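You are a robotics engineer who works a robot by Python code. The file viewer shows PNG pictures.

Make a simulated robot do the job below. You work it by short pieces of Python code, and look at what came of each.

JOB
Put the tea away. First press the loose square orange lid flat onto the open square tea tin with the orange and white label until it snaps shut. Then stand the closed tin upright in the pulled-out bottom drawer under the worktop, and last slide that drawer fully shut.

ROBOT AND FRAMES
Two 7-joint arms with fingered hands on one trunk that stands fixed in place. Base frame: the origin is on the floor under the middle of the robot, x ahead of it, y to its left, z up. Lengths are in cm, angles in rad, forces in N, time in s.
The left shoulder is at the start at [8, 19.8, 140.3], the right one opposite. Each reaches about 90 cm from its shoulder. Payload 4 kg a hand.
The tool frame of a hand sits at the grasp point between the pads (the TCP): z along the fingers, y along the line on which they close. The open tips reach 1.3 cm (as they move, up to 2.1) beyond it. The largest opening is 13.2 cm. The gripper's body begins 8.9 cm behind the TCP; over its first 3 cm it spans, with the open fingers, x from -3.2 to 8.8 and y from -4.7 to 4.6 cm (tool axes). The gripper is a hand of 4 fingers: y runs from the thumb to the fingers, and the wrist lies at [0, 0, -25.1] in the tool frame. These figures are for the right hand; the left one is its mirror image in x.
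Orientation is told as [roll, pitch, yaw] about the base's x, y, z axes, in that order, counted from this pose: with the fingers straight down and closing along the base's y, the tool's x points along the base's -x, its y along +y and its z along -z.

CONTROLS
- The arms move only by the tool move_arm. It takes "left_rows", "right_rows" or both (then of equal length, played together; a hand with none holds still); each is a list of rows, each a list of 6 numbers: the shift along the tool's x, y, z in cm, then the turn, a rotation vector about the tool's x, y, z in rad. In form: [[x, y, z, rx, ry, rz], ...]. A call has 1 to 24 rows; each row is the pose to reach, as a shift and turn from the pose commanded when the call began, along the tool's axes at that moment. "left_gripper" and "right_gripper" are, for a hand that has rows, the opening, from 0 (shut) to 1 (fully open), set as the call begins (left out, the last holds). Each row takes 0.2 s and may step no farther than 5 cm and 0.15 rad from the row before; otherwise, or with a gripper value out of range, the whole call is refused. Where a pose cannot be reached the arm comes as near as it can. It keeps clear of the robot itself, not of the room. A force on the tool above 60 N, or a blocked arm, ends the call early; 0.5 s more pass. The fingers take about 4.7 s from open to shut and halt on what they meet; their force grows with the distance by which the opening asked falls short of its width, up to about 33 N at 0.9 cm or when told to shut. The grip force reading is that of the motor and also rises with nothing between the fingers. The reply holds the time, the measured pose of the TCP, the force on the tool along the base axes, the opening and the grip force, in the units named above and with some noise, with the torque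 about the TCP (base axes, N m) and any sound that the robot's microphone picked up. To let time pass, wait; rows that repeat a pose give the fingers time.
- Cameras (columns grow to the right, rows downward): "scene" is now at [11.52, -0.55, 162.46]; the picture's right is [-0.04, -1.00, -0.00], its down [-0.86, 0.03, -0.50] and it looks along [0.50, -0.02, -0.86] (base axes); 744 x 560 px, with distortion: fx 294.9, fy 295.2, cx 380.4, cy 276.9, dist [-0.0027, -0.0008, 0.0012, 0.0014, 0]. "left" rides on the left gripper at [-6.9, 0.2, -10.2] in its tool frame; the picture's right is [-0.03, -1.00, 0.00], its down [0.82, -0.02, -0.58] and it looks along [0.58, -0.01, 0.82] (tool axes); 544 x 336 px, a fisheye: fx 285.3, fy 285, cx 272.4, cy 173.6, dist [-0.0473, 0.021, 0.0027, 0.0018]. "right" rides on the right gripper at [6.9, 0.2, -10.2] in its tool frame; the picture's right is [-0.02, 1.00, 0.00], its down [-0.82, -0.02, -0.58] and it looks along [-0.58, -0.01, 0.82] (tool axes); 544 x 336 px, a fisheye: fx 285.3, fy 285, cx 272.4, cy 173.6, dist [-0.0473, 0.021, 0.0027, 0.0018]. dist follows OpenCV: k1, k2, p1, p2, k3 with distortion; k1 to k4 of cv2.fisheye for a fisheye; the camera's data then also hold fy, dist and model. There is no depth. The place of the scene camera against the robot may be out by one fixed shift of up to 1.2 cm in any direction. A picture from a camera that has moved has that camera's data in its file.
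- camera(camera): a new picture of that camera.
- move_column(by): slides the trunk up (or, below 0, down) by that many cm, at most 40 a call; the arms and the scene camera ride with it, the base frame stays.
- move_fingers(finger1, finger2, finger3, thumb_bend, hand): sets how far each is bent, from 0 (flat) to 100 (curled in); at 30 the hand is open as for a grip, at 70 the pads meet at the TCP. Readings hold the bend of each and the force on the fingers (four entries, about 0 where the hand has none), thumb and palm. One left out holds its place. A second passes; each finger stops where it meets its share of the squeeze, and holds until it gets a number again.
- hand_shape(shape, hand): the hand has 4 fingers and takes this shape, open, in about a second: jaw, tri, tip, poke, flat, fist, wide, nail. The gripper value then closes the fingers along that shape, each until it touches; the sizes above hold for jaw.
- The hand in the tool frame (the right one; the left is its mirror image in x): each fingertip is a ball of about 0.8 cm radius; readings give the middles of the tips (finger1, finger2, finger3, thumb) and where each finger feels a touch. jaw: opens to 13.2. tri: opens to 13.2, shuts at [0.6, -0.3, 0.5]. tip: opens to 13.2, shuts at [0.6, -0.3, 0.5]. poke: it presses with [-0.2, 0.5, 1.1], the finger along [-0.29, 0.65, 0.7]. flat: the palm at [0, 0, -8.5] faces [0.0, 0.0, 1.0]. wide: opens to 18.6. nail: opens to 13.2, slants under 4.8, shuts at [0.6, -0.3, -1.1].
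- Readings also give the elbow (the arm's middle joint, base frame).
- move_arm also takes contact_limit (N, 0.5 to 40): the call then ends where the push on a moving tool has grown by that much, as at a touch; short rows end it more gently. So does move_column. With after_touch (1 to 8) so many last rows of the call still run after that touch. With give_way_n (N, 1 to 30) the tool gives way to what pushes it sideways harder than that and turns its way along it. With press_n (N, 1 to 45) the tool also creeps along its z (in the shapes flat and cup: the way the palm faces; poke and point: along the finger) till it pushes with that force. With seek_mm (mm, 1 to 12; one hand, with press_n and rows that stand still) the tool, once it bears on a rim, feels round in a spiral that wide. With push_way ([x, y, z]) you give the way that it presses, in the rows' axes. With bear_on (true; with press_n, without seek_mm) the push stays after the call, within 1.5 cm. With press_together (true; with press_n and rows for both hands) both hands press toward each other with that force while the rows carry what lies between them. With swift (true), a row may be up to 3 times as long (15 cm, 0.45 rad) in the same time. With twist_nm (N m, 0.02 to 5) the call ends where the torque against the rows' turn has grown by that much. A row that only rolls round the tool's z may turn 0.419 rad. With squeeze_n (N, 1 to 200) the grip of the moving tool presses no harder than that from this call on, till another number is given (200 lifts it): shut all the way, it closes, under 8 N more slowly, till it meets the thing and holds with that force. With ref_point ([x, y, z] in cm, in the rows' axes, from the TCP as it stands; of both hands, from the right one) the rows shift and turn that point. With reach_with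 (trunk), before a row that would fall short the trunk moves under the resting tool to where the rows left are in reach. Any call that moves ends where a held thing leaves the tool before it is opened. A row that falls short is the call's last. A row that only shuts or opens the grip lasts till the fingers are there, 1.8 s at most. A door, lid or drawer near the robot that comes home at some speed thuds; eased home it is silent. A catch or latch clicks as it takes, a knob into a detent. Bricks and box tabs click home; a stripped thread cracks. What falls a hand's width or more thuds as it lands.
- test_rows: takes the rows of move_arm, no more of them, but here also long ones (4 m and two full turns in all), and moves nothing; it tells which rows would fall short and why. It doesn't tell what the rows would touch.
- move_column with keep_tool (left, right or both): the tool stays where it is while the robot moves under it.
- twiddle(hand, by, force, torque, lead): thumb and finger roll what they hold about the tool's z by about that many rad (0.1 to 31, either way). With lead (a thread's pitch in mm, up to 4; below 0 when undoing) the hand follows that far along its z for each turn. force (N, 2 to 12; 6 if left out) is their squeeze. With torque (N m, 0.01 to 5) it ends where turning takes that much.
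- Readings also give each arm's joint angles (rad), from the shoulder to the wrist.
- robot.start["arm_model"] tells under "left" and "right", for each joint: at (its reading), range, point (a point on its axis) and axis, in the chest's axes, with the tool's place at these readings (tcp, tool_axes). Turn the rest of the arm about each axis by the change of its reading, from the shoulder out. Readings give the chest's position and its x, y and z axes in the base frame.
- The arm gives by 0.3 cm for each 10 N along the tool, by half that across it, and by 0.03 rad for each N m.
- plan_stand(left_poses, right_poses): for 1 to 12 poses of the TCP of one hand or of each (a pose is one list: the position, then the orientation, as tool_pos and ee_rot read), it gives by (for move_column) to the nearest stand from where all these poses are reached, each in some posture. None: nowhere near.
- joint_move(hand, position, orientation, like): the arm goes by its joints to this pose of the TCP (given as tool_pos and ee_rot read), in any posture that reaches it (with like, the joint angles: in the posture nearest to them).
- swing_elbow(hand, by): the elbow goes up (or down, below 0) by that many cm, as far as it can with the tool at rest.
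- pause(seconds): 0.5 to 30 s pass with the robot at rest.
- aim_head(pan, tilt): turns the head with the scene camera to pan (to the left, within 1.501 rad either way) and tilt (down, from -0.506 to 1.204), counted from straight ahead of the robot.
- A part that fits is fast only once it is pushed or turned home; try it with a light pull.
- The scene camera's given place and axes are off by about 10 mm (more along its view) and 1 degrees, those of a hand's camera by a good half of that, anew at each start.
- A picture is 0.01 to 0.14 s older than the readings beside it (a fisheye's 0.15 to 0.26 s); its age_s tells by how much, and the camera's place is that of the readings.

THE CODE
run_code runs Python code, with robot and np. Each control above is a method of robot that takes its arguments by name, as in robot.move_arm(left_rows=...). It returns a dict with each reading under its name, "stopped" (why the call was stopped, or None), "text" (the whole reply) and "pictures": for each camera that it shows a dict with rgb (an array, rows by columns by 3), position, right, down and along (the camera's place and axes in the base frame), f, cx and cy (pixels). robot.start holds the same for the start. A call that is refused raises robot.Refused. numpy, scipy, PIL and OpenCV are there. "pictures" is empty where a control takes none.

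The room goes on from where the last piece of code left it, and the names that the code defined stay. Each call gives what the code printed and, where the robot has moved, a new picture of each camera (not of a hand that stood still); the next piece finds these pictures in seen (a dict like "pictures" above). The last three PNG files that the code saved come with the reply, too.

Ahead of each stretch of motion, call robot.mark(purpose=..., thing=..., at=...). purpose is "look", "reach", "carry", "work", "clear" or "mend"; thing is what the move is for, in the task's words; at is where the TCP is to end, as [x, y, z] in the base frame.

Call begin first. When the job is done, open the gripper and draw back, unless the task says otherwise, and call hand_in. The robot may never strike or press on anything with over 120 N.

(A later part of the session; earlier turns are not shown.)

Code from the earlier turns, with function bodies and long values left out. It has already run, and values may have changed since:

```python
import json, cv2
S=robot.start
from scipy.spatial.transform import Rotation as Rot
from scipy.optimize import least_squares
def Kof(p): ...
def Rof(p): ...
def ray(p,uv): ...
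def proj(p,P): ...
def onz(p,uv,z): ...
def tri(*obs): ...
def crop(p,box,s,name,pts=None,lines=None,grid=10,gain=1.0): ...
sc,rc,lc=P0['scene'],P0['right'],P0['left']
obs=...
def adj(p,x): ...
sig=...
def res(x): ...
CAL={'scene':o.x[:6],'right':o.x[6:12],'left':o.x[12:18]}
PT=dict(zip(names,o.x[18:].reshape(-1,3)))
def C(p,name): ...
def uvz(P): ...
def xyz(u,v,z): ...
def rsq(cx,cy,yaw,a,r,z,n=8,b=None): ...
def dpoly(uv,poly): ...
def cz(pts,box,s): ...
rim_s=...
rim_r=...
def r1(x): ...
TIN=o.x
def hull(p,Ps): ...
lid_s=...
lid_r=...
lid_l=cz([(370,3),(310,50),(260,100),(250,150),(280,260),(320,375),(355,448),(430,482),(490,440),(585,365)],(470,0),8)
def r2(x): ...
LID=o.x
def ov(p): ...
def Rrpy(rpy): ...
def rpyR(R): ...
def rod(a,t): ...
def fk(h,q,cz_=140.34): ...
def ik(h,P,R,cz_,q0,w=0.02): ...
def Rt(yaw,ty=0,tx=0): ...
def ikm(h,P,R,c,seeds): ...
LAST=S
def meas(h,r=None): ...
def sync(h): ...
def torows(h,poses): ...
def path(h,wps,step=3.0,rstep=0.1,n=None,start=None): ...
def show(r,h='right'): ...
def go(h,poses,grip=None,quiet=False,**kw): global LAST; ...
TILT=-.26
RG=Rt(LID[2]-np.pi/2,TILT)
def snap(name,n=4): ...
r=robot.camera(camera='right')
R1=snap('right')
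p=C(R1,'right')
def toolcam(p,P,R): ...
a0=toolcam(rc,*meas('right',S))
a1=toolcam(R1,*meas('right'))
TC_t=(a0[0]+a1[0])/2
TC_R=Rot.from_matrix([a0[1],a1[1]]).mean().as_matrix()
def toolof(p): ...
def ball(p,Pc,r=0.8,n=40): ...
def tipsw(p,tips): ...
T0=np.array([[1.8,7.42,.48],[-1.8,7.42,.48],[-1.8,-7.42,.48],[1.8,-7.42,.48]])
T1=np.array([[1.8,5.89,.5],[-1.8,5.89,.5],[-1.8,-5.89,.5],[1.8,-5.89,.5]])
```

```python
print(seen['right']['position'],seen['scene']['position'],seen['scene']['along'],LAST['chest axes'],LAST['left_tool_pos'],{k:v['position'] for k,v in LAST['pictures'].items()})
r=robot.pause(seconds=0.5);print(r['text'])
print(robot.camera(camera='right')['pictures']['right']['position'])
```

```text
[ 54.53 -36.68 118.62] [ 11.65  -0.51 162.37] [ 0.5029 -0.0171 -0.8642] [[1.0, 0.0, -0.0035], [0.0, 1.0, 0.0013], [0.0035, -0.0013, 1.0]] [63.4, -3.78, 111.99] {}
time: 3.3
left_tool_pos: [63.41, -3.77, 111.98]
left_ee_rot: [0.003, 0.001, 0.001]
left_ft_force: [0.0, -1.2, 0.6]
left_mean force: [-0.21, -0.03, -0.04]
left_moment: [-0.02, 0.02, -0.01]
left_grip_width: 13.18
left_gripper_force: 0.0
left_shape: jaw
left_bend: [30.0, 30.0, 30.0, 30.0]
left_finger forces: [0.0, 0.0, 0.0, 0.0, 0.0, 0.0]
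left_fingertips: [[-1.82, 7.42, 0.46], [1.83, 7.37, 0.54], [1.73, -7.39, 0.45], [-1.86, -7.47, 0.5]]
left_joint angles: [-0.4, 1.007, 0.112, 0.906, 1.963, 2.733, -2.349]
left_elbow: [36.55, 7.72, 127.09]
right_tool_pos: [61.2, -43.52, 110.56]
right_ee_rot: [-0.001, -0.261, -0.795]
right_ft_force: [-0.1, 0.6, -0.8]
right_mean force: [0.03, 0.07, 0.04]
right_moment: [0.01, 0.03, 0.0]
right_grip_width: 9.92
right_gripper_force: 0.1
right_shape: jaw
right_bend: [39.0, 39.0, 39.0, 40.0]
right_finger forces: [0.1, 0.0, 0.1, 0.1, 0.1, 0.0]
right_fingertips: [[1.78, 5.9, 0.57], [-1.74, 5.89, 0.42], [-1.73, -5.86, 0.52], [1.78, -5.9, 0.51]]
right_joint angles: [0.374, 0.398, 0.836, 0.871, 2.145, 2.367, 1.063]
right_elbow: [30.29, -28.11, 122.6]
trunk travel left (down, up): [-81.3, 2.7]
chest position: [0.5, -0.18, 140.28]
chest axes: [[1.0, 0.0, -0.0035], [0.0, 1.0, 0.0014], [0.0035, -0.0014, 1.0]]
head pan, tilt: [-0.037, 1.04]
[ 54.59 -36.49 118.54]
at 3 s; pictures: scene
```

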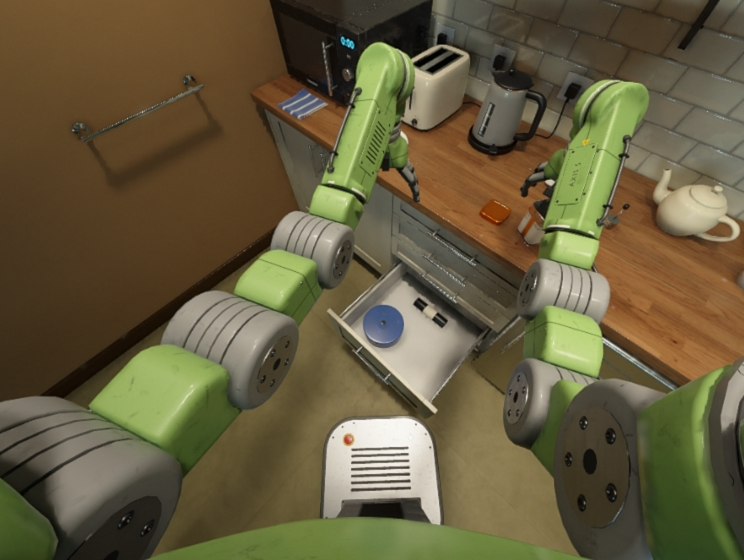

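```python
R1b=snap('right');LAST=r
def flow(a,b,pts):
    ga=cv2.cvtColor(a['rgb'],cv2.COLOR_RGB2GRAY);gb=cv2.cvtColor(b['rgb'],cv2.COLOR_RGB2GRAY)
    p0=np.float32(pts).reshape(-1,1,2);p1,_,_=cv2.calcOpticalFlowPyrLK(ga,gb,p0,None,winSize=(21,21));return (p1-p0).reshape(-1,2)
pp=[(245,103),(275,182),(210,156),(318,138),(395,104),(237,211),(130,130),(390,122)]
print(flow(R1,R1b,pp).round(2))
X=[onz(R1,q,z) for q,z in zip(pp,[102.4]*4+[92.5,92.5])]
print((proj(R1b,X)-proj(R1,X)).round(2))
print(toolcam(R1b,*meas('right')), Rot.from_matrix(Rof(R1b)@Rof(R1).T).as_rotvec())
```

```text
[[-0.4  -0.03]
 [-0.11 -0.08]
 [-0.42  0.16]
 [-0.15 -0.37]
 [-0.51 -0.99]
 [-0.66 -0.55]
 [ 0.1  -0.17]
 [ 0.05 -0.36]]
[[-3.16  1.58]
 [-2.41  1.03]
 [-2.52  1.35]
 [-2.82  1.17]
 [-1.94  0.39]
 [-1.43  0.46]]
(array([  7.26139765,   0.19416417, -10.19940216]), array([[-0.02710811, -0.81674259, -0.57636507],
       [ 0.99963198, -0.02274071, -0.01479066],
       [-0.00102679, -0.5765539 ,  0.81705847]])) [ 1.21118131e-03 -2.93467365e-03  2.70892882e-05]
at 3 s; pictures: none, as the robot has not moved
```

```python
from scipy.ndimage import map_coordinates,gaussian_filter
TC_t=np.array([6.9,0.2,-10.2])
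def hcam(p,P,R,he,d=np.zeros(6)):
    q=dict(p);P=P+d[:3];R=Rot.from_rotvec(d[3:]).as_matrix()@R
    q['position']=P+R@(TC_t+he[:3]);q['right'],q['down'],q['along']=(R@Rot.from_rotvec(he[3:]).as_matrix()@TC_R).T
    q['P']=P;q['R']=R
    return q
def samp(p,uv,sg=0.5):
    a=p['rgb'].astype(float);uv=np.array(uv)
    return np.stack([map_coordinates(gaussian_filter(a[...,c],sg),[uv[...,1],uv[...,0]],order=1,mode='nearest') for c in range(3)],-1)
def snapedge(p,pts,nrm,w=3,fn=None):
    t=np.arange(-w,w+.01,.1);uv=pts[:,None]+nrm[:,None]*t[None,:,None]
    v=samp(p,uv)
    if fn is not None: v=fn(v)[...,None]
    g=np.linalg.norm(gaussian_filter(v,(0,6,0),order=(0,1,0),mode='nearest'),axis=-1)
    k=g.argmax(1);return uv[np.arange(len(pts)),k],g.max(1)
def tipedge(p,c,r,a0,a1):
    t=np.radians(np.linspace(a0,a1,9));n=np.c_[np.cos(t),-np.sin(t)]
    return snapedge(p,np.array(c)+r*n,n,4)[0]
TE1=[tipedge(R1b,(397,132),17,60,200),tipedge(R1b,(382,198),15,60,200),tipedge(R1b,(142.5,203),15,-20,120),tipedge(R1b,(122,138),17,-20,120)]
TE0=[tipedge(rc,(424.5,131),16.5,70,190),tipedge(rc,(406.5,196),14.5,70,180),tipedge(rc,(119.5,202),14.5,-10,120),tipedge(rc,(96.5,140.5),16,-10,120)]
def rtip(he,rad):
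    p=hcam(rc,np.zeros(3),np.eye(3),he);out=[]
    for T,TE in ((T0,TE0),(T1,TE1)):
        for c,e in zip(T,TE):
            d=ray(p,e);v=c-p['position'];out.append(np.linalg.norm(np.cross(d,v),axis=1)-rad)
    return np.concatenate(out)
o=least_squares(lambda x:np.r_[rtip(x[:6],x[6])/0.05,x[:3]/.5,x[3:6]/.01],np.r_[np.zeros(6),.8])
print(o.x.round(4),rtip(o.x[:6],o.x[6]).reshape(8,-1).round(2));HE=o.x[:6]
V=[(rc,*meas('right',S)),(R1b,*meas('right'))]
p=hcam(*V[1],HE)
crop(p,(0,0,544,336),3,'b.png',lines=[ball(p,t@p['R'].T+p['P']) for t in T1]+ov(p),pts=np.vstack(TE1),grid=50,gain=1.3)
```

```text
[-0.455   0.491  -0.3773  0.0491  0.0351 -0.055   0.8181] [[ 0.09  0.09  0.1   0.11  0.13  0.13  0.12  0.11  0.09]
 [-0.04 -0.05 -0.05 -0.04 -0.02 -0.02  0.    0.01  0.01]
 [ 0.47  0.26  0.03 -0.18 -0.35 -0.37 -0.21  0.    0.24]
 [ 0.3   0.09 -0.12 -0.28 -0.3  -0.15  0.07  0.3   0.53]
 [-0.06 -0.04 -0.03 -0.02  0.01  0.03  0.04  0.05  0.05]
 [-0.12 -0.12 -0.2  -0.18 -0.16 -0.12 -0.06 -0.03  0.01]
 [ 0.52  0.29  0.06 -0.18 -0.38 -0.41 -0.25 -0.01  0.25]
 [ 0.32  0.09 -0.15 -0.35 -0.4  -0.24 -0.01  0.24  0.47]]
at 3 s; pictures: b.png
```

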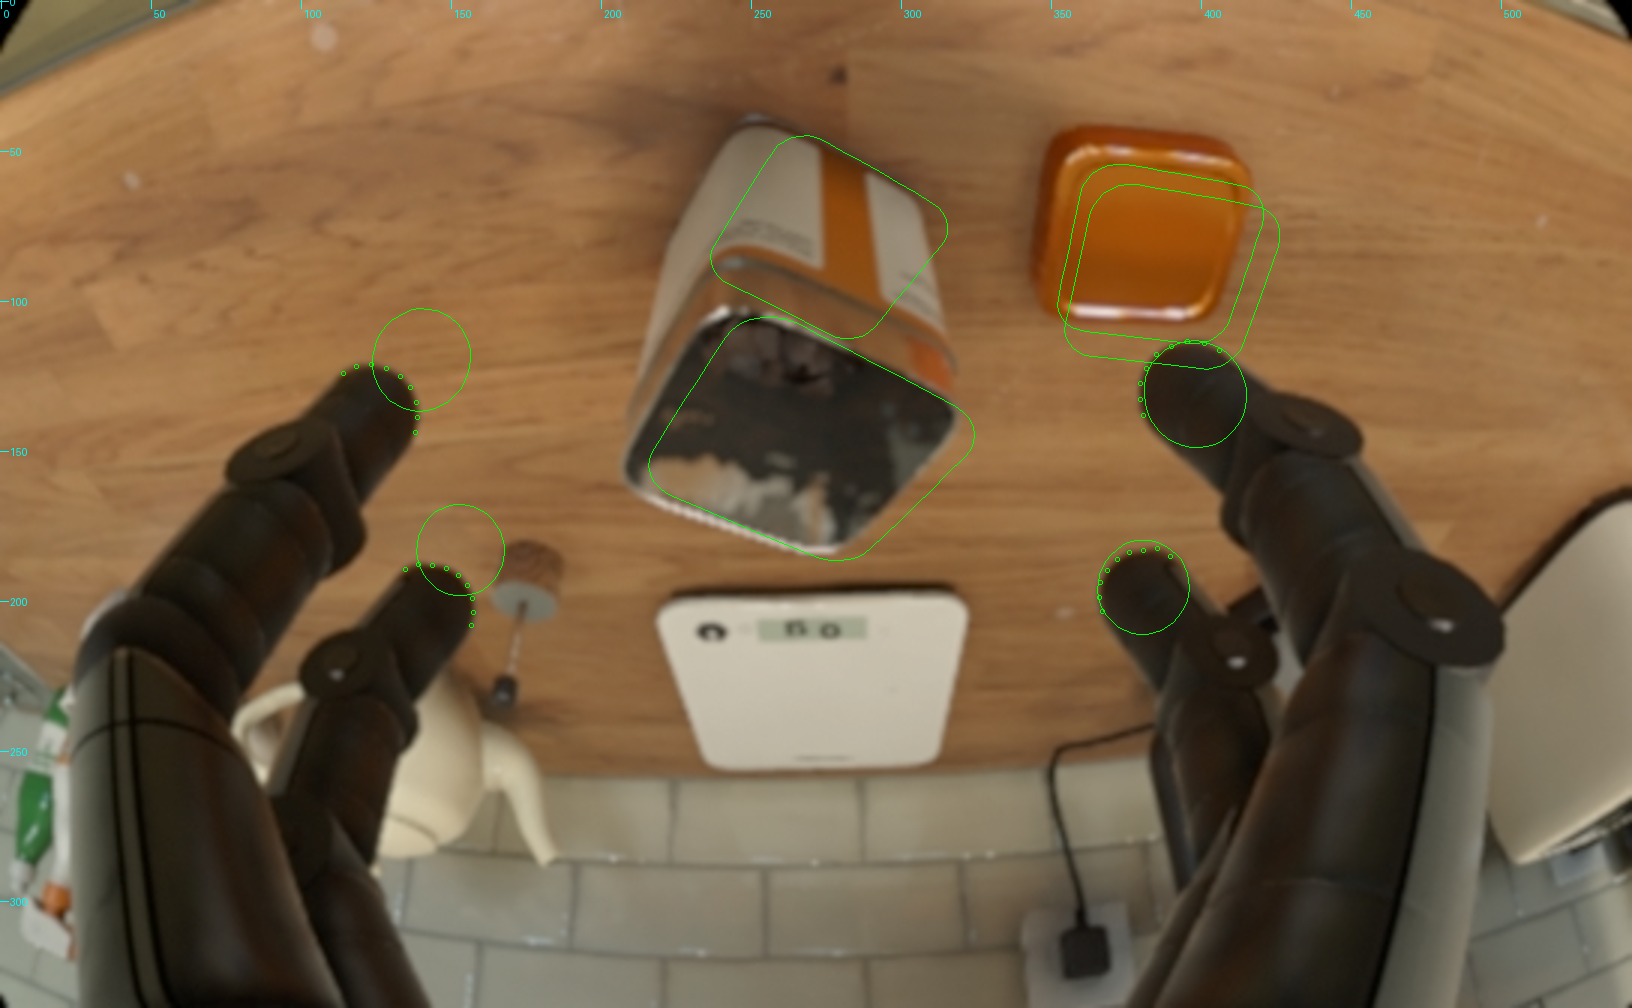

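```python
o=least_squares(lambda x:np.r_[rtip(x[:6],x[6])/0.05,x[:3]/.5,x[3:6]/.01],np.r_[0,.45,.4,0,0,0,.8])
print(o.x.round(4),rtip(o.x[:6],o.x[6]).reshape(8,-1).round(2));HE=o.x[:6]
p=hcam(*V[1],HE)
crop(p,(0,0,544,336),3,'b.png',lines=[ball(p,t@p['R'].T+p['P']) for t in T1]+ov(p),pts=proj(p,[PT[k] for k in ('knot','spot','spot2','spot3')]),grid=50,gain=1.3)
crop(sc,(535,140,645,240),9,'a.png')
crop(rc,(125,230,265,336),8,'c.png')
```

```text
[-0.1725  0.5279  0.5886 -0.0072  0.0116 -0.0048  0.7693] [[ 0.03  0.02  0.01  0.02  0.04  0.04  0.05  0.05  0.05]
 [-0.02 -0.02 -0.01 -0.    0.03  0.04  0.06  0.07  0.06]
 [ 0.08  0.07  0.07  0.06  0.04  0.01 -0.02 -0.01 -0.02]
 [ 0.01  0.02  0.02  0.02  0.02  0.02  0.02  0.03  0.02]
 [ 0.02  0.01 -0.01 -0.03 -0.04 -0.05 -0.05 -0.06 -0.05]
 [ 0.    0.01 -0.05 -0.05 -0.05 -0.04 -0.03 -0.03 -0.04]
 [-0.03 -0.04 -0.04 -0.05 -0.06 -0.06 -0.06 -0.02  0.01]
 [-0.04 -0.04 -0.03 -0.02 -0.01 -0.02  0.01  0.04  0.04]]
at 3 s; pictures: b.png, a.png, c.png
```

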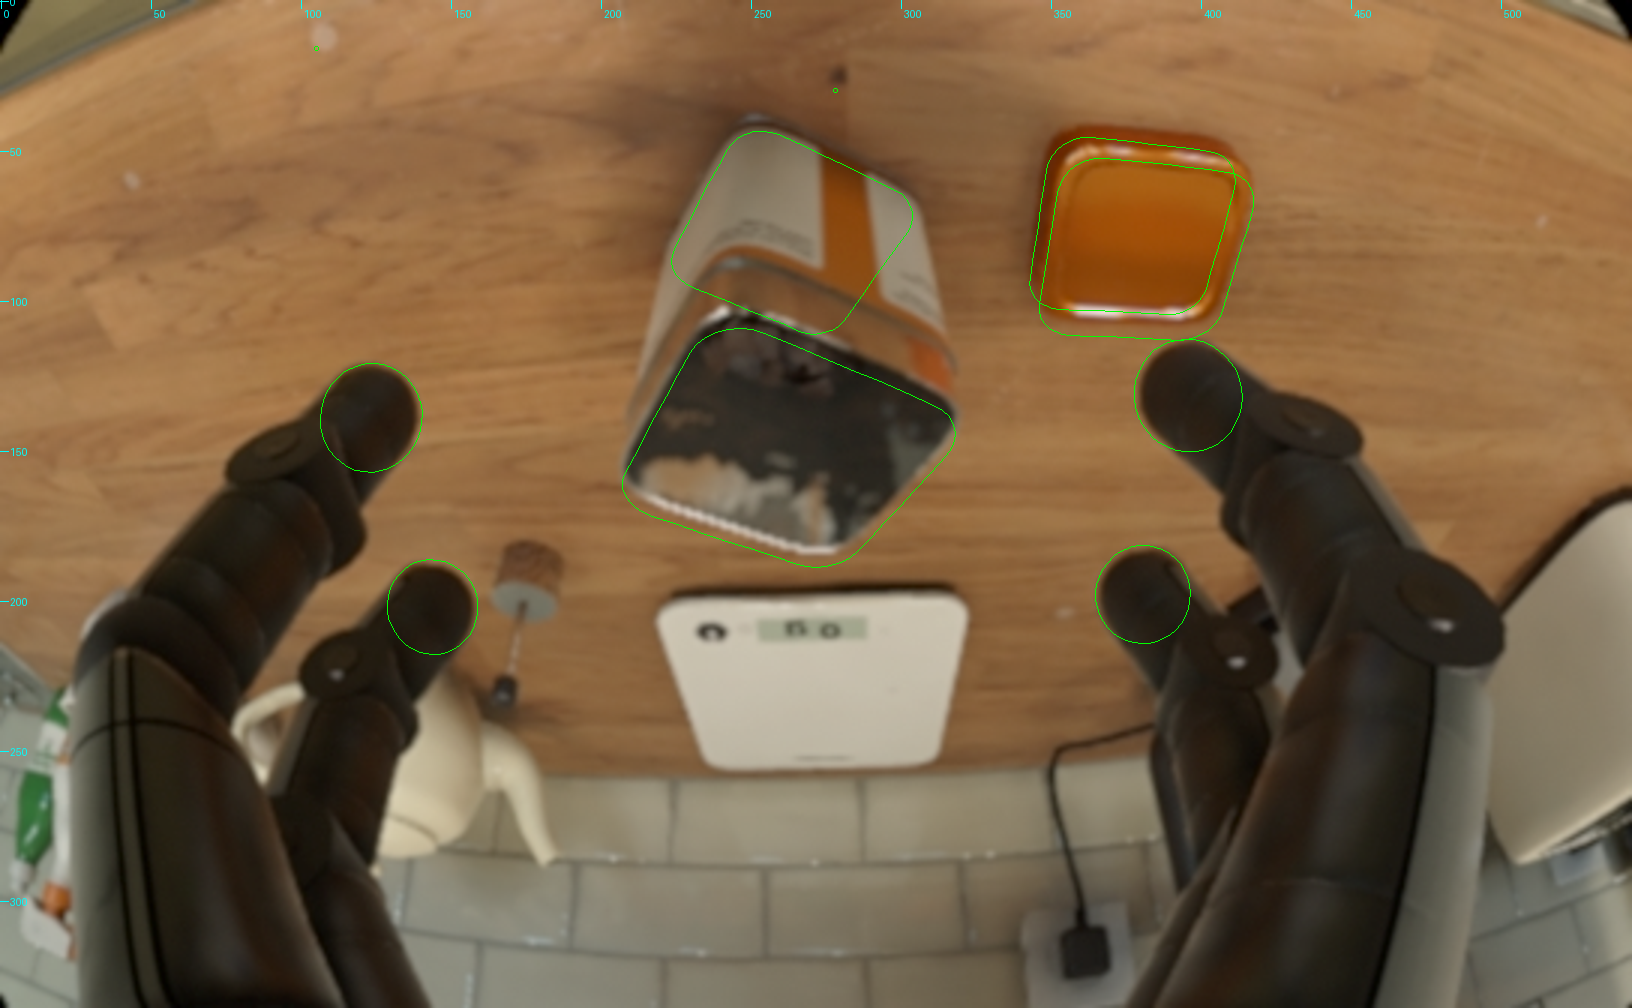

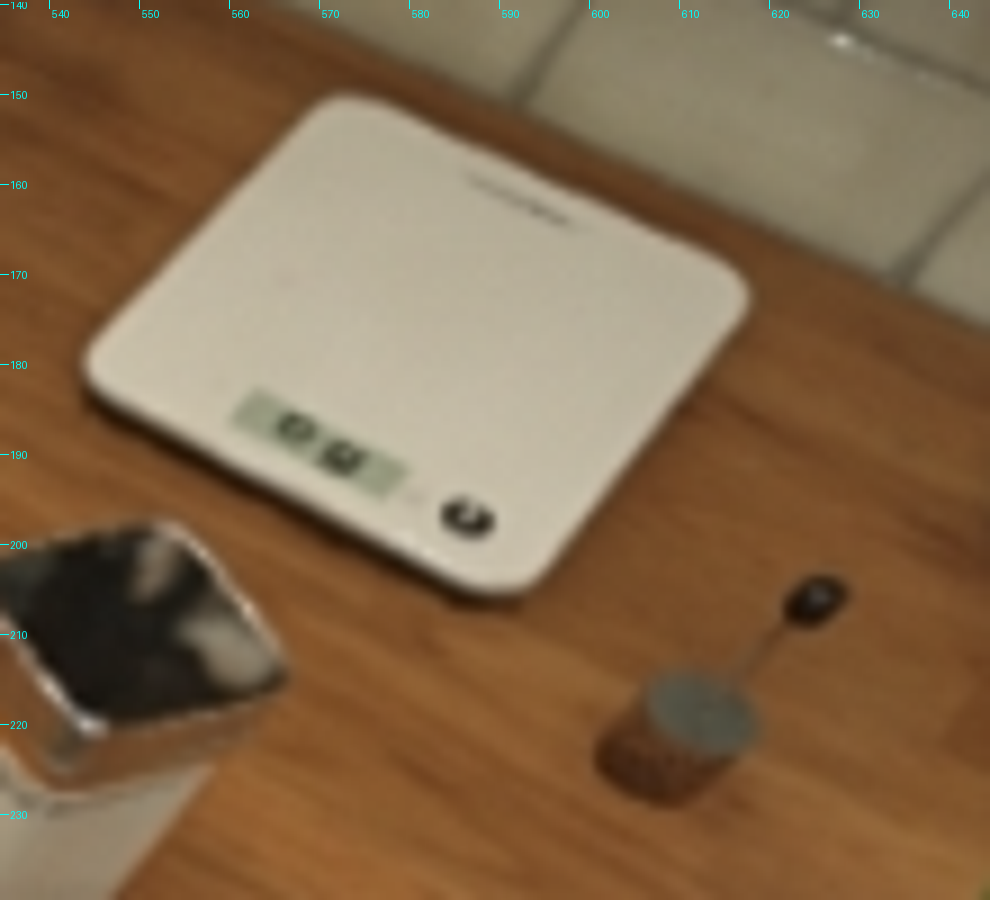

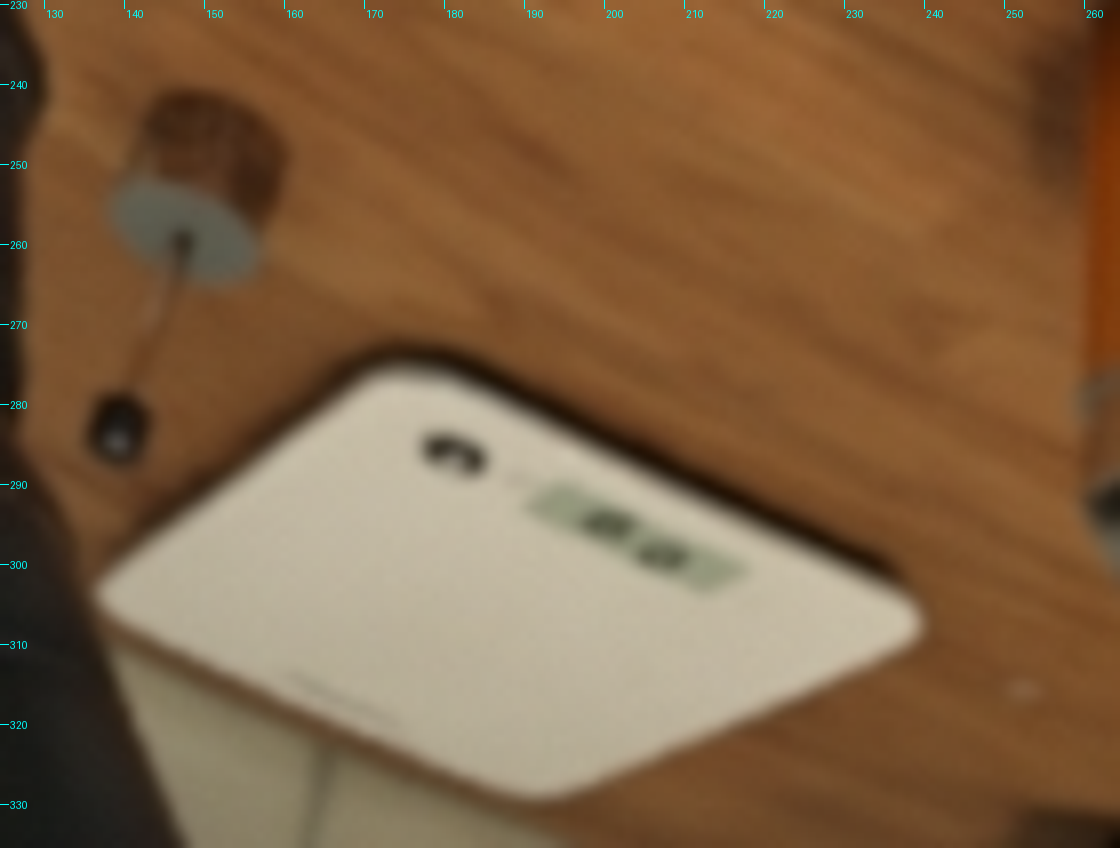

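```python
def blob(p,uv,w=4,dark=True):
    g=p['rgb'].astype(float);g=g.mean(-1) if dark else g[...,2]
    u,v=uv
    for _ in range(4):
        ys,xs=np.mgrid[-w:w+.1:.5,-w:w+.1:.5];m=(xs**2+ys**2<=w*w)
        a=map_coordinates(g,[ys+v,xs+u],order=1,mode='nearest');bg=np.median(a[(xs**2+ys**2>(w-1)**2)&m])
        k=np.clip((bg-a) if dark else (a-bg),0,None)*m;k=np.clip(k-.3*k.max(),0,None)
        u+=(k*xs).sum()/k.sum();v+=(k*ys).sum()/k.sum()
    return (round(u,2),round(v,2))
obs.pop('floorFR',None)
obs['knot']['r1']=blob(R1b,(279,24.5));obs['spot3']['r1']=blob(R1b,(107.5,12.3),7,False)
obs['btn']=dict(s=(586.4,197),r=(181.2,286.3),r1=blob(R1b,(237,210.3),8))
obs['inf']=dict(s=(625,206.3),r=(139.3,283),r1=blob(R1b,(167.5,230),7))
obs['disp']=dict(s=(570,189),r=(204,296.7),r1=(270.3,209.7))
obs['spot4']=dict(r=blob(rc,(252,315.7),4,False),r1=blob(R1b,(354.5,203.7),4,False))
obs['spot5']=dict(r=blob(rc,(166,96),6,False))
obs.pop('spot5')
def contour_pts(p,poly,w=3,sp=4,fn=None):
    s=np.r_[0,np.cumsum(np.linalg.norm(np.diff(poly,axis=0),axis=1))];t=np.arange(0,s[-1],sp)
    f=lambda t:np.c_[np.interp(t%s[-1],s,poly[:,0]),np.interp(t%s[-1],s,poly[:,1])]
    pts=f(t);tg=f(t+1)-f(t-1);n=np.c_[tg[:,1],-tg[:,0]];n/=np.linalg.norm(n,axis=1)[:,None]
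    return snapedge(p,pts,n,w,fn)
rim_1=cz([(350,510),(420,522),(500,553),(600,596),(780,682),(850,725),(875,762),(850,815),(740,935),(650,1030),(590,1073),(520,1074),(400,1040),(250,987),(150,945),(92,885),(110,820),(180,700),(250,585),(295,532)],(195,30),7)+[-.3,0]
lid_1=cz([(330,122),(500,135),(700,160),(800,190),(865,255),(882,320),(850,480),(800,650),(750,760),(650,797),(450,790),(280,780),(185,735),(143,620),(150,490),(175,330),(200,200),(250,145)],(330,30),10)+[-.5,-.8]
RIM={'s':rim_s,'r':rim_r,'r1':rim_1};LSIL={'s':lid_s,'r':lid_r,'l':lid_l,'r1':lid_1}
VIEWS={'r':V[0],'r1':V[1]}
ONTOP=['knot','spot','spot2','spot3','spot4']
def lidmodel(L,zw):
    return [rsq(*L[:5],zw),rsq(*L[:5],zw+L[5]-.2),rsq(*L[:3],L[3]-.12,L[4]-.06,zw+L[5]-.06),rsq(*L[:3],L[3]-.4,L[4]-.2,zw+L[5])]
ZW=90.8
def bundle():
    global HE,TIN,LID,ZW,CS,PT
    vs=list(VIEWS);nm=list(obs);nv=len(vs)
    def unpack(x):
        c={'s':adj(sc,x[:6]),'l':adj(lc,x[6:12])}
        for i,v in enumerate(vs): c[v]=hcam(*VIEWS[v],x[12:18],x[32+6*i:38+6*i])
        return c,x[18:24],x[24:30],x[30],x[31],x[32+6*nv:].reshape(-1,3)
    x0=np.r_[CAL['scene'],CAL['left'],HE,TIN,LID,ZW,.78,np.zeros(6*nv)]
    c=unpack(x0)[0]
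    x0=np.r_[x0,np.ravel([tri(*[(c[k],uv) for k,uv in obs[n].items()])[0] for n in nm])]
    idx={k:[i for i,n in enumerate(nm) if k in obs[n]] for k in c};UV={k:np.array([obs[nm[i]][k] for i in idx[k]]) for k in c}
    def f(x):
        c,T,L,zw,rad,X=unpack(x);r=[]
        for k in c:
            if idx[k]: r.append(((proj(c[k],X[idx[k]])-UV[k])/.6).ravel())
        for k,e in RIM.items(): r.append(dpoly(e,proj(c[k],rsq(*T)))/.8)
        lm=lidmodel(L,zw)
        for k,e in LSIL.items(): r.append(dpoly(e,hull(c[k],lm))/.8)
        r.append([(X[nm.index(n),2]-zw)/.03 for n in ONTOP])
        r+= [rtip(x[12:18],rad)/.12,x[:6]/sig['s'],x[6:12]/sig['l'],x[12:15]/.5,x[15:18]/.009,[(rad-.78)/.03]]
        r.append((x[32:32+6*nv].reshape(-1,6)/[.1,.1,.1,.002,.002,.002]).ravel())
        return np.concatenate(r)
    o=least_squares(f,x0,loss='soft_l1',x_scale='jac',max_nfev=25)
    CS,TIN,LID,ZW,rad,X=unpack(o.x);HE=o.x[12:18];PT=dict(zip(nm,X));CAL['scene']=o.x[:6];CAL['left']=o.x[6:12]
    print('HE',HE.round(4),'\nTIN',TIN.round(3),'\nLID',LID.round(3),'\nZW',ZW,rad,'\n',o.x[:12].round(3),'\n',o.x[32:32+6*nv].reshape(-1,6).round(3))
    for n in nm:
        e={k:np.round(proj(CS[k],PT[n])-uv,1).tolist() for k,uv in obs[n].items()}
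        if np.abs(list(e.values())).max()>.9: print(n,e)
bundle()
def ov(p): return [proj(p,rsq(*TIN)),proj(p,rsq(*TIN[:5],ZW)),hull(p,lidmodel(LID,ZW))]
p=CS['r1'];crop(p,(190,20,430,200),6,'a.png',lines=ov(p))
```

```text
HE [-4.790e-02  5.618e-01  6.795e-01 -5.800e-03 -4.000e-04 -2.600e-03] 
TIN [ 65.66  -48.428   0.231   7.196   1.291 102.185] 
LID [ 74.463 -38.97    0.78    7.743   1.535   1.677] 
ZW 90.80680233979251 0.7756487134825192 
 [ 0.52  -0.258 -0.668 -0.01  -0.007  0.003  0.219 -0.035  0.126  0.001
  0.006  0.006] 
 [[ 0.    -0.032  0.085  0.    -0.    -0.   ]
 [-0.003  0.069 -0.091  0.    -0.    -0.   ]]
hLend {'s': [-0.1, 0.6], 'r': [-0.2, 1.0], 'l': [0.0, 0.2]}
at 3 s; pictures: a.png
```

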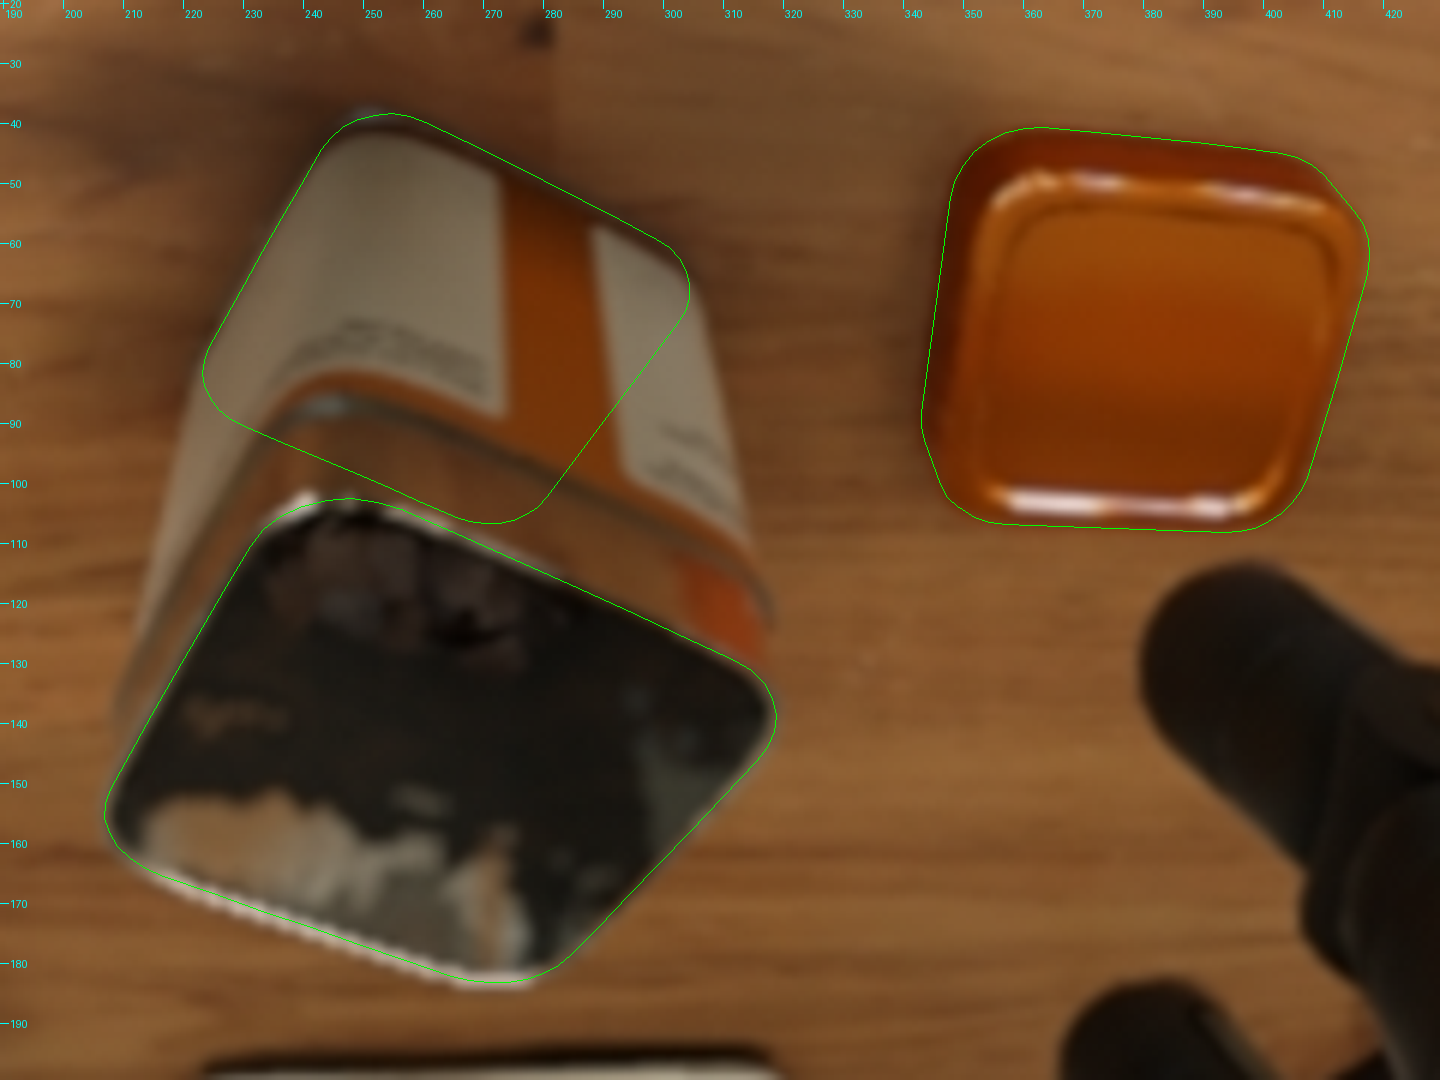

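```python
robot.mark(purpose='reach',thing='square orange lid',at=[74.3,-38.8,92.6])
r=robot.move_column(by=-17,keep_tool='right');LAST=r;show(r);print(r['left_tool_pos'])
sync('right');sync('left')
RG=Rt(LID[2]-np.pi/2,TILT)
nl=np.array([np.sin(LID[2]),-np.cos(LID[2]),0])
G=np.array([LID[0],LID[1],0])-0.25*nl;G[2]=ZW+0.8+0.5*np.cos(TILT)+1.8*np.sin(-TILT)
print(G)
ps=path('right',[(G+[-3,0,13],RG),(G+[0,0,5],RG)])
print(len(ps),robot.test_rows(right_rows=torows('right',ps+[(G,RG)]))['text'])
def clear_tin(poses,tips):
    poly=rsq(*TIN[:3],7.6,1.5,0)[:,:2];m=[]
    for p,R in poses:
        t=np.array(tips)@R.T+p;d=np.maximum(dpoly(t[:,:2],poly),0);m.append(np.min(np.hypot(d,np.maximum(t[:,2]-TIN[5],0)))-.8)
    return np.round(m,1)
print(clear_tin(ps,T1))
```

```text
t 6.6 stopped: None
   right_tool_pos: [61.17, -43.4, 110.68]
   right_ee_rot: [-0.001, -0.261, -0.795]
   right_ft_force: [0.1, -0.7, 0.2]
   right_moment: [-0.01, 0.01, -0.02]
   right_grip_width: 9.92
   right_gripper_force: 0.1
   right_shape: jaw
   right_bend: [39.0, 39.0, 39.0, 40.0]
   right_finger forces: [0.0, 0.1, 0.0, 0.1, 0.0, 0.0]
   right_fingertips: [[1.78, 5.9, 0.57], [-1.74, 5.89, 0.42], [-1.73, -5.86, 0.52], [1.78, -5.9, 0.51]]
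   right_joint angles: [0.374, 0.679, 1.147, 0.44, 1.855, 2.723, 0.761]
   right_elbow: [32.15, -29.16, 118.14]
   trunk travel left (down, up): [-64.3, 19.7]
   chest position: [0.32, -0.12, 123.78]
[63.58, -3.72, 95.19]
[ 74.2871891  -38.79194725  92.55274232]
10 every row is in reach
right fingertips at the last pose, as now bent (base frame): [[77.1, -33.5, 91.5], [79.6, -35.9, 92.5], [71.2, -44.2, 92.5], [68.7, -41.7, 91.5]]
[7.8 6.7 5.7 4.7 3.6 2.1 0.8 1.3 1.8 1.9]
at 7 s; pictures: scene, left
```

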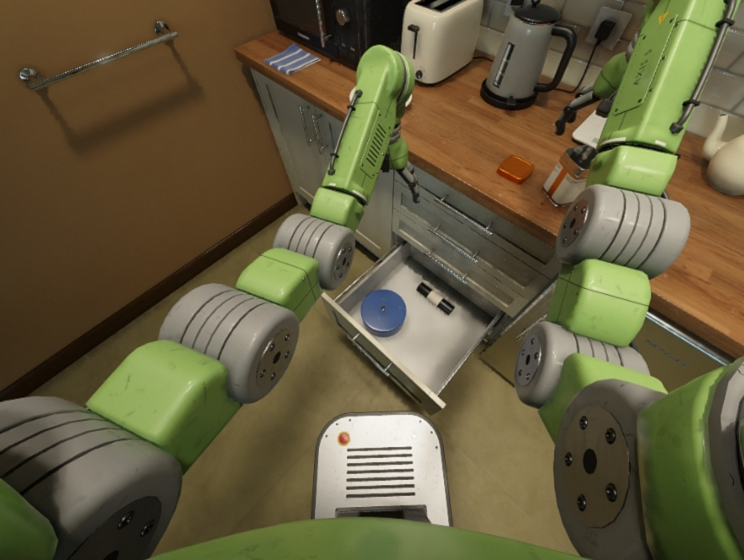

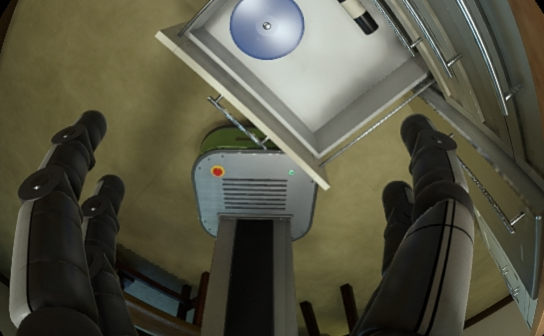

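```python
S2=snap('scene',2);L2=snap('left',2);RD2=LAST
ps=path('right',[(G+[-0.7,1.0,14],RG),(G+[0,0,4],RG)])
print(clear_tin(ps,T1));t=robot.test_rows(right_rows=torows('right',ps))['text'];print(t)
if t.startswith('every') and clear_tin(ps,T1).min()>1.5:
    r=go('right',ps)
    R2=snap('right');V2=(R2,*meas('right'));p=hcam(*V2,HE)
    crop(p,(0,0,544,336),3,'a.png',lines=ov(p),grid=50,gain=1.2)
```

```text
[7.7 6.9 6.3 5.8 5.  4.3 3.3 2.2 2.2 2.1 1.9]
every row is in reach
right fingertips at the last pose, as now bent (base frame): [[77.1, -33.4, 95.5], [79.6, -35.9, 96.5], [71.2, -44.2, 96.5], [68.7, -41.7, 95.5]]
t 10.3 stopped: None
   right_tool_pos: [74.12, -38.74, 96.41]
   right_ee_rot: [-0.001, -0.261, -0.795]
   right_ft_force: [-0.6, 0.3, 0.6]
   right_moment: [0.02, 0.0, -0.03]
   right_grip_width: 9.92
   right_gripper_force: 0.1
   right_shape: jaw
   right_bend: [39.0, 39.0, 39.0, 40.0]
   right_finger forces: [0.0, 0.1, 0.1, 0.0, 0.1, 0.1]
   right_fingertips: [[1.78, 5.9, 0.57], [-1.74, 5.89, 0.42], [-1.73, -5.86, 0.52], [1.78, -5.9, 0.51]]
   right_joint angles: [0.229, 1.152, 0.145, 0.572, 2.334, 2.014, 1.443]
   right_elbow: [39.54, -27.06, 115.54]
   right joints allow a turn about the tool's z of: [1.571, -4.538]
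   trunk travel left (down, up): [-64.3, 19.7]
   chest position: [0.61, -0.19, 123.55]
err [-0.17  0.05 -0.14] [-0.001 -0.    -0.005]
at 10 s; pictures: scene, right, a.png
```

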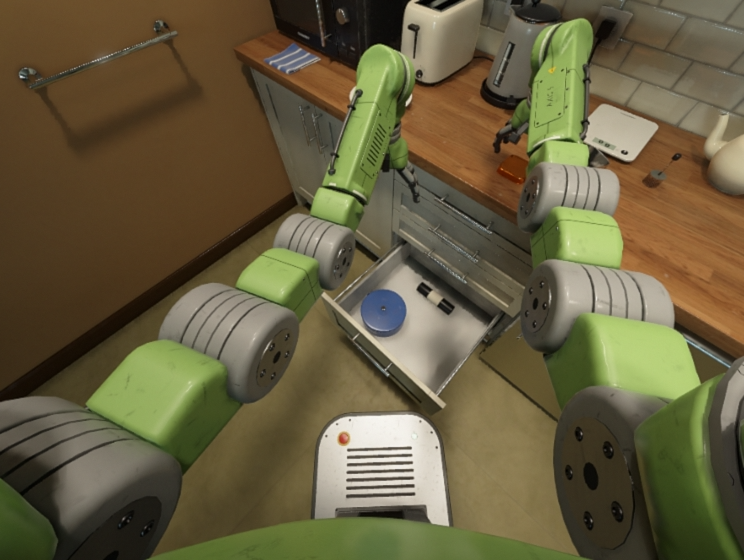

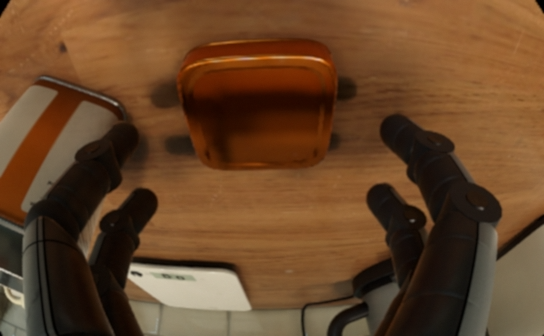

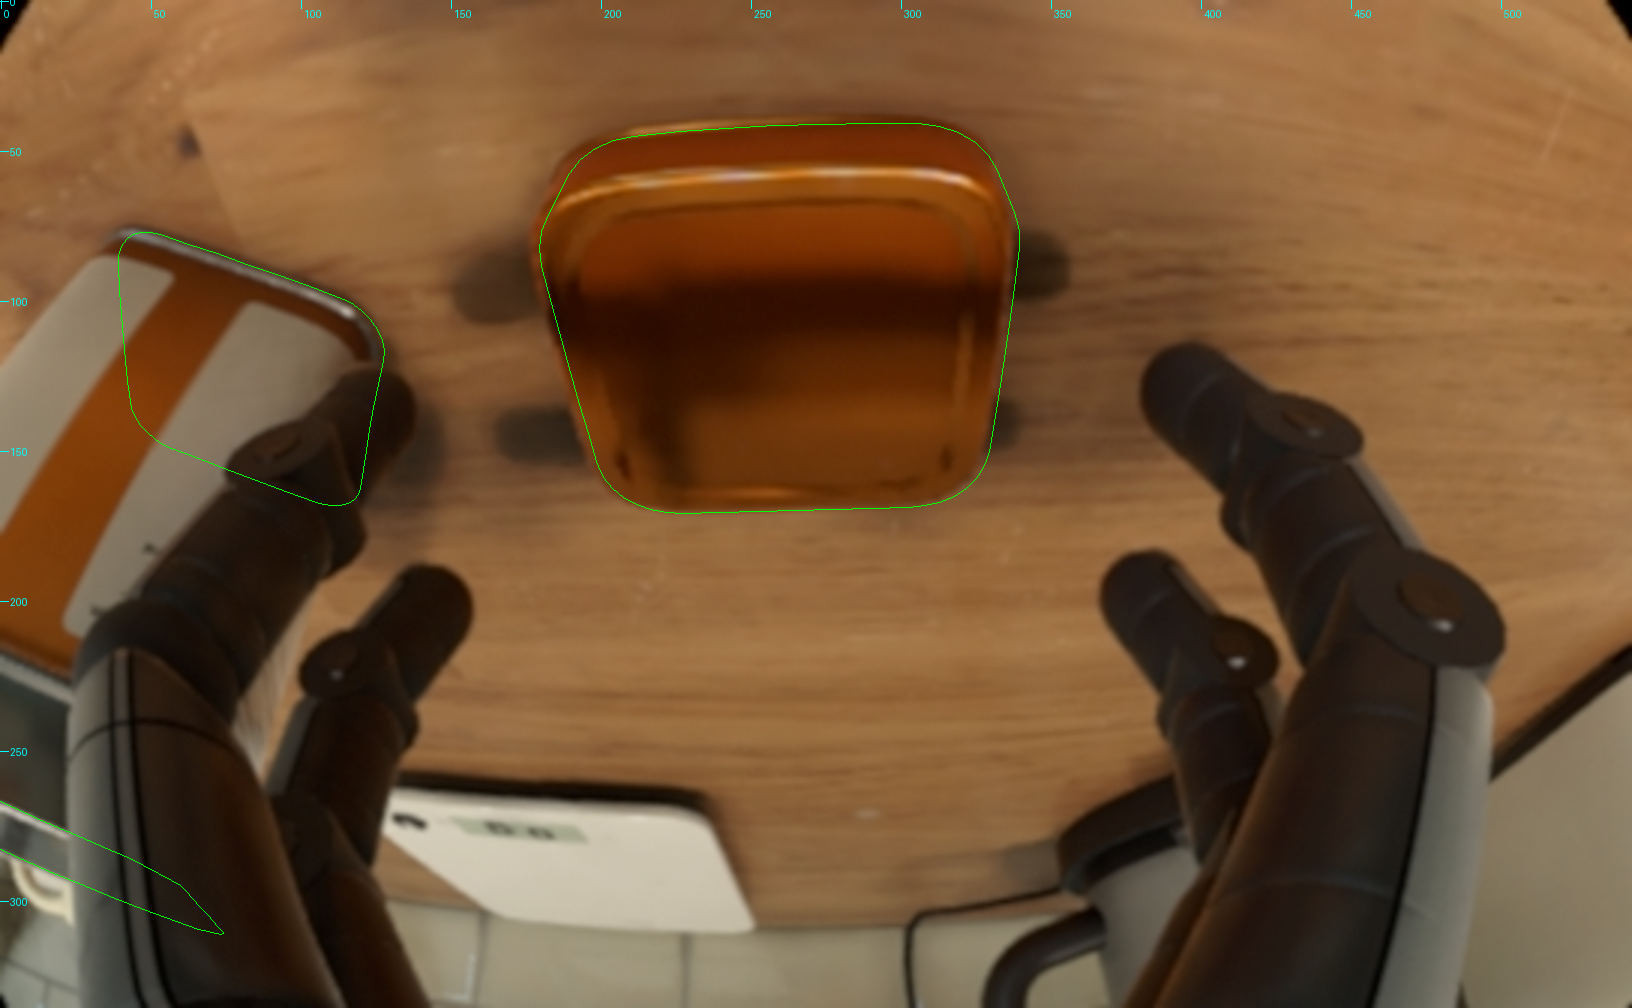

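```python
VIEWS['r2']=V2
obs['knot']['r2']=blob(R2,(62.5,47.5),7);obs['btn']['r2']=blob(R2,(136,273.3),8);obs['spot4']['r2']=blob(R2,(288.5,271),5,False);obs['disp']['r2']=(172.7,276.3)
e,g=contour_pts(p,hull(p,lidmodel(LID,ZW)),w=5,sp=14,fn=lambda v:v[...,2]/(v[...,0]+5)*255)
LSIL['r2']=e
RIM['r2']=cz([(5,803),(60,829),(5,852),(65,877)],(0,0),3)
bundle()
p=CS['r2'];crop(p,(160,25,360,185),7,'a.png',lines=ov(p),pts=e,gain=1.2)
```

```text
HE [-4.780e-02  5.616e-01  6.815e-01 -5.700e-03 -5.000e-04 -2.900e-03] 
TIN [ 65.588 -48.401   0.231   7.175   1.286 102.207] 
LID [ 74.357 -38.978   0.792   7.651   1.367   1.707] 
ZW 90.83666275603726 0.7758405233629914 
 [ 0.6   -0.242 -0.54  -0.011 -0.006  0.002  0.33   0.021  0.219  0.
  0.006  0.006] 
 [[-0.004 -0.019  0.069 -0.    -0.     0.   ]
 [-0.048  0.063 -0.116  0.    -0.     0.   ]
 [ 0.057 -0.003  0.018  0.    -0.    -0.   ]]
hLend {'s': [-0.1, 0.6], 'r': [-0.2, 1.0], 'l': [0.0, 0.2]}
h1Rend {'s': [1.0, -0.1], 'r': [0.3, -0.2], 'l': [0.0, -0.2]}
at 10 s; pictures: a.png
```

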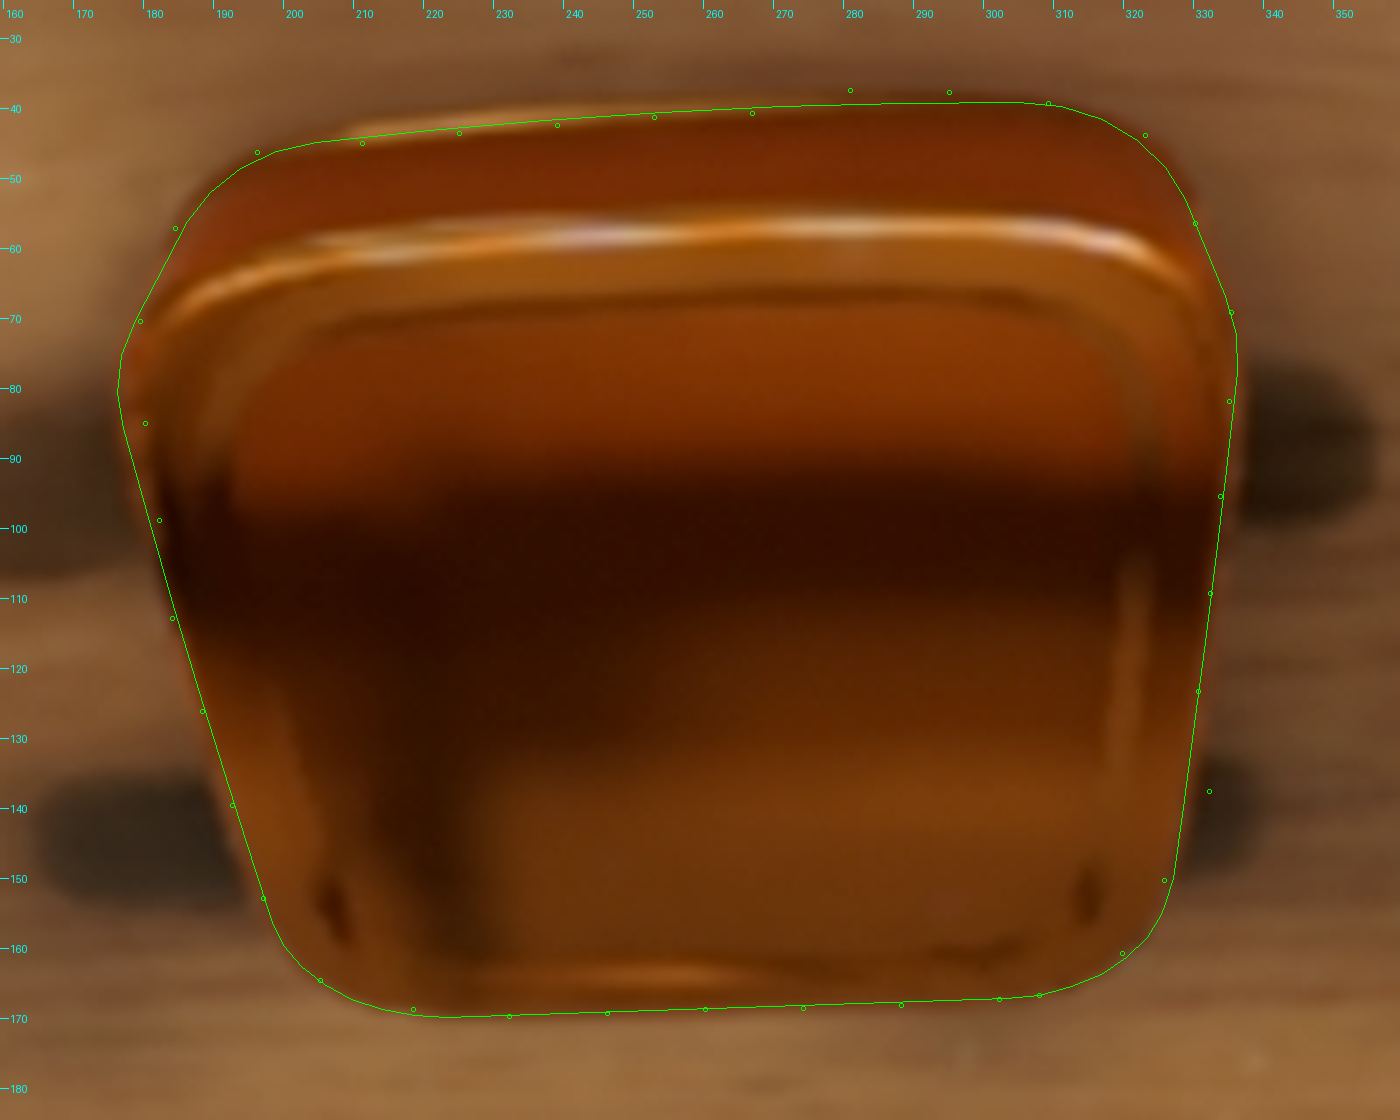

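```python
sync('right')
nl=np.array([np.sin(LID[2]),-np.cos(LID[2]),0])
def Gof(t):
    G=np.array([LID[0],LID[1],0])-0.15*nl;G[2]=ZW+0.8+0.5*np.cos(t)+1.8*np.sin(-t);return G,Rt(LID[2]-np.pi/2,t)
ok={}
for t in (-.2,-.22,-.24,-.26):
    s=robot.test_rows(right_rows=torows('right',path('right',[Gof(t)],n=5)))['text'];print(t,s.split('\n')[0]);ok[t]=s.startswith('every')
TILT=-.245 if ok[-.24] else -.26
G,RG=Gof(TILT)
ps=path('right',[(G+[0,0,.7],RG)],n=5)+[(G+[0,0,d],RG) for d in (.5,.3,.15,0,-.1)]
r=go('right',ps,grip=0.72,contact_limit=3)
R3=snap('right');V3=(R3,*meas('right'));p=hcam(*V3,HE)
print((np.array(r['right_fingertips'])@V3[2].T+V3[1]).round(2))
crop(p,(0,0,544,336),3,'a.png',lines=ov(p),grid=50,gain=1.2)
```

```text
-0.2 every row is in reach
-0.22 every row is in reach
-0.24 every row is in reach
-0.26 every row is in reach
t 13.2 stopped: stopped in row 10 (right hand): the force on the tool changed by as much as was asked; the commanded pose now lies on the row's line, as far along as the tool got
   right_tool_pos: [74.16, -38.81, 92.81]
   right_ee_rot: [0.001, -0.243, -0.779]
   right_ft_force: [0.0, 0.1, 1.2]
   right_moment: [0.06, -0.03, 0.0]
   right_grip_width: 9.24
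   right_gripper_force: 0.2
   right_shape: jaw
   right_bend: [41.0, 41.0, 41.0, 43.0]
   right_finger forces: [1.4, 0.0, 0.1, 0.1, 0.1, 0.0]
   right_fingertips: [[1.82, 5.53, 0.53], [-1.81, 5.55, 0.48], [-1.76, -5.59, 0.55], [1.8, -5.48, 0.5]]
   right_touch: [[2.34, 5.89, 1.38], -, -, -]
   right_joint angles: [0.236, 1.175, 0.059, 0.541, 2.409, 1.899, 1.492]
   right_elbow: [39.54, -27.27, 114.98]
   right joints allow a turn about the tool's z of: [1.396, -4.538]
   trunk travel left (down, up): [-64.5, 19.5]
   chest position: [0.59, -0.19, 123.55]
   stopped in row 10 (right hand): the force on the tool changed by as much as was asked; the commanded pose now lies on the row's line, as far along as the tool got
err [-0.09  0.06  0.35] [ 0.002  0.001 -0.   ]
[[ 76.88 -33.72  91.86]
 [ 79.39 -36.17  92.79]
 [ 71.54 -44.08  92.69]
 [ 69.15 -41.57  91.89]]
at 13 s; pictures: scene, right, a.png
```

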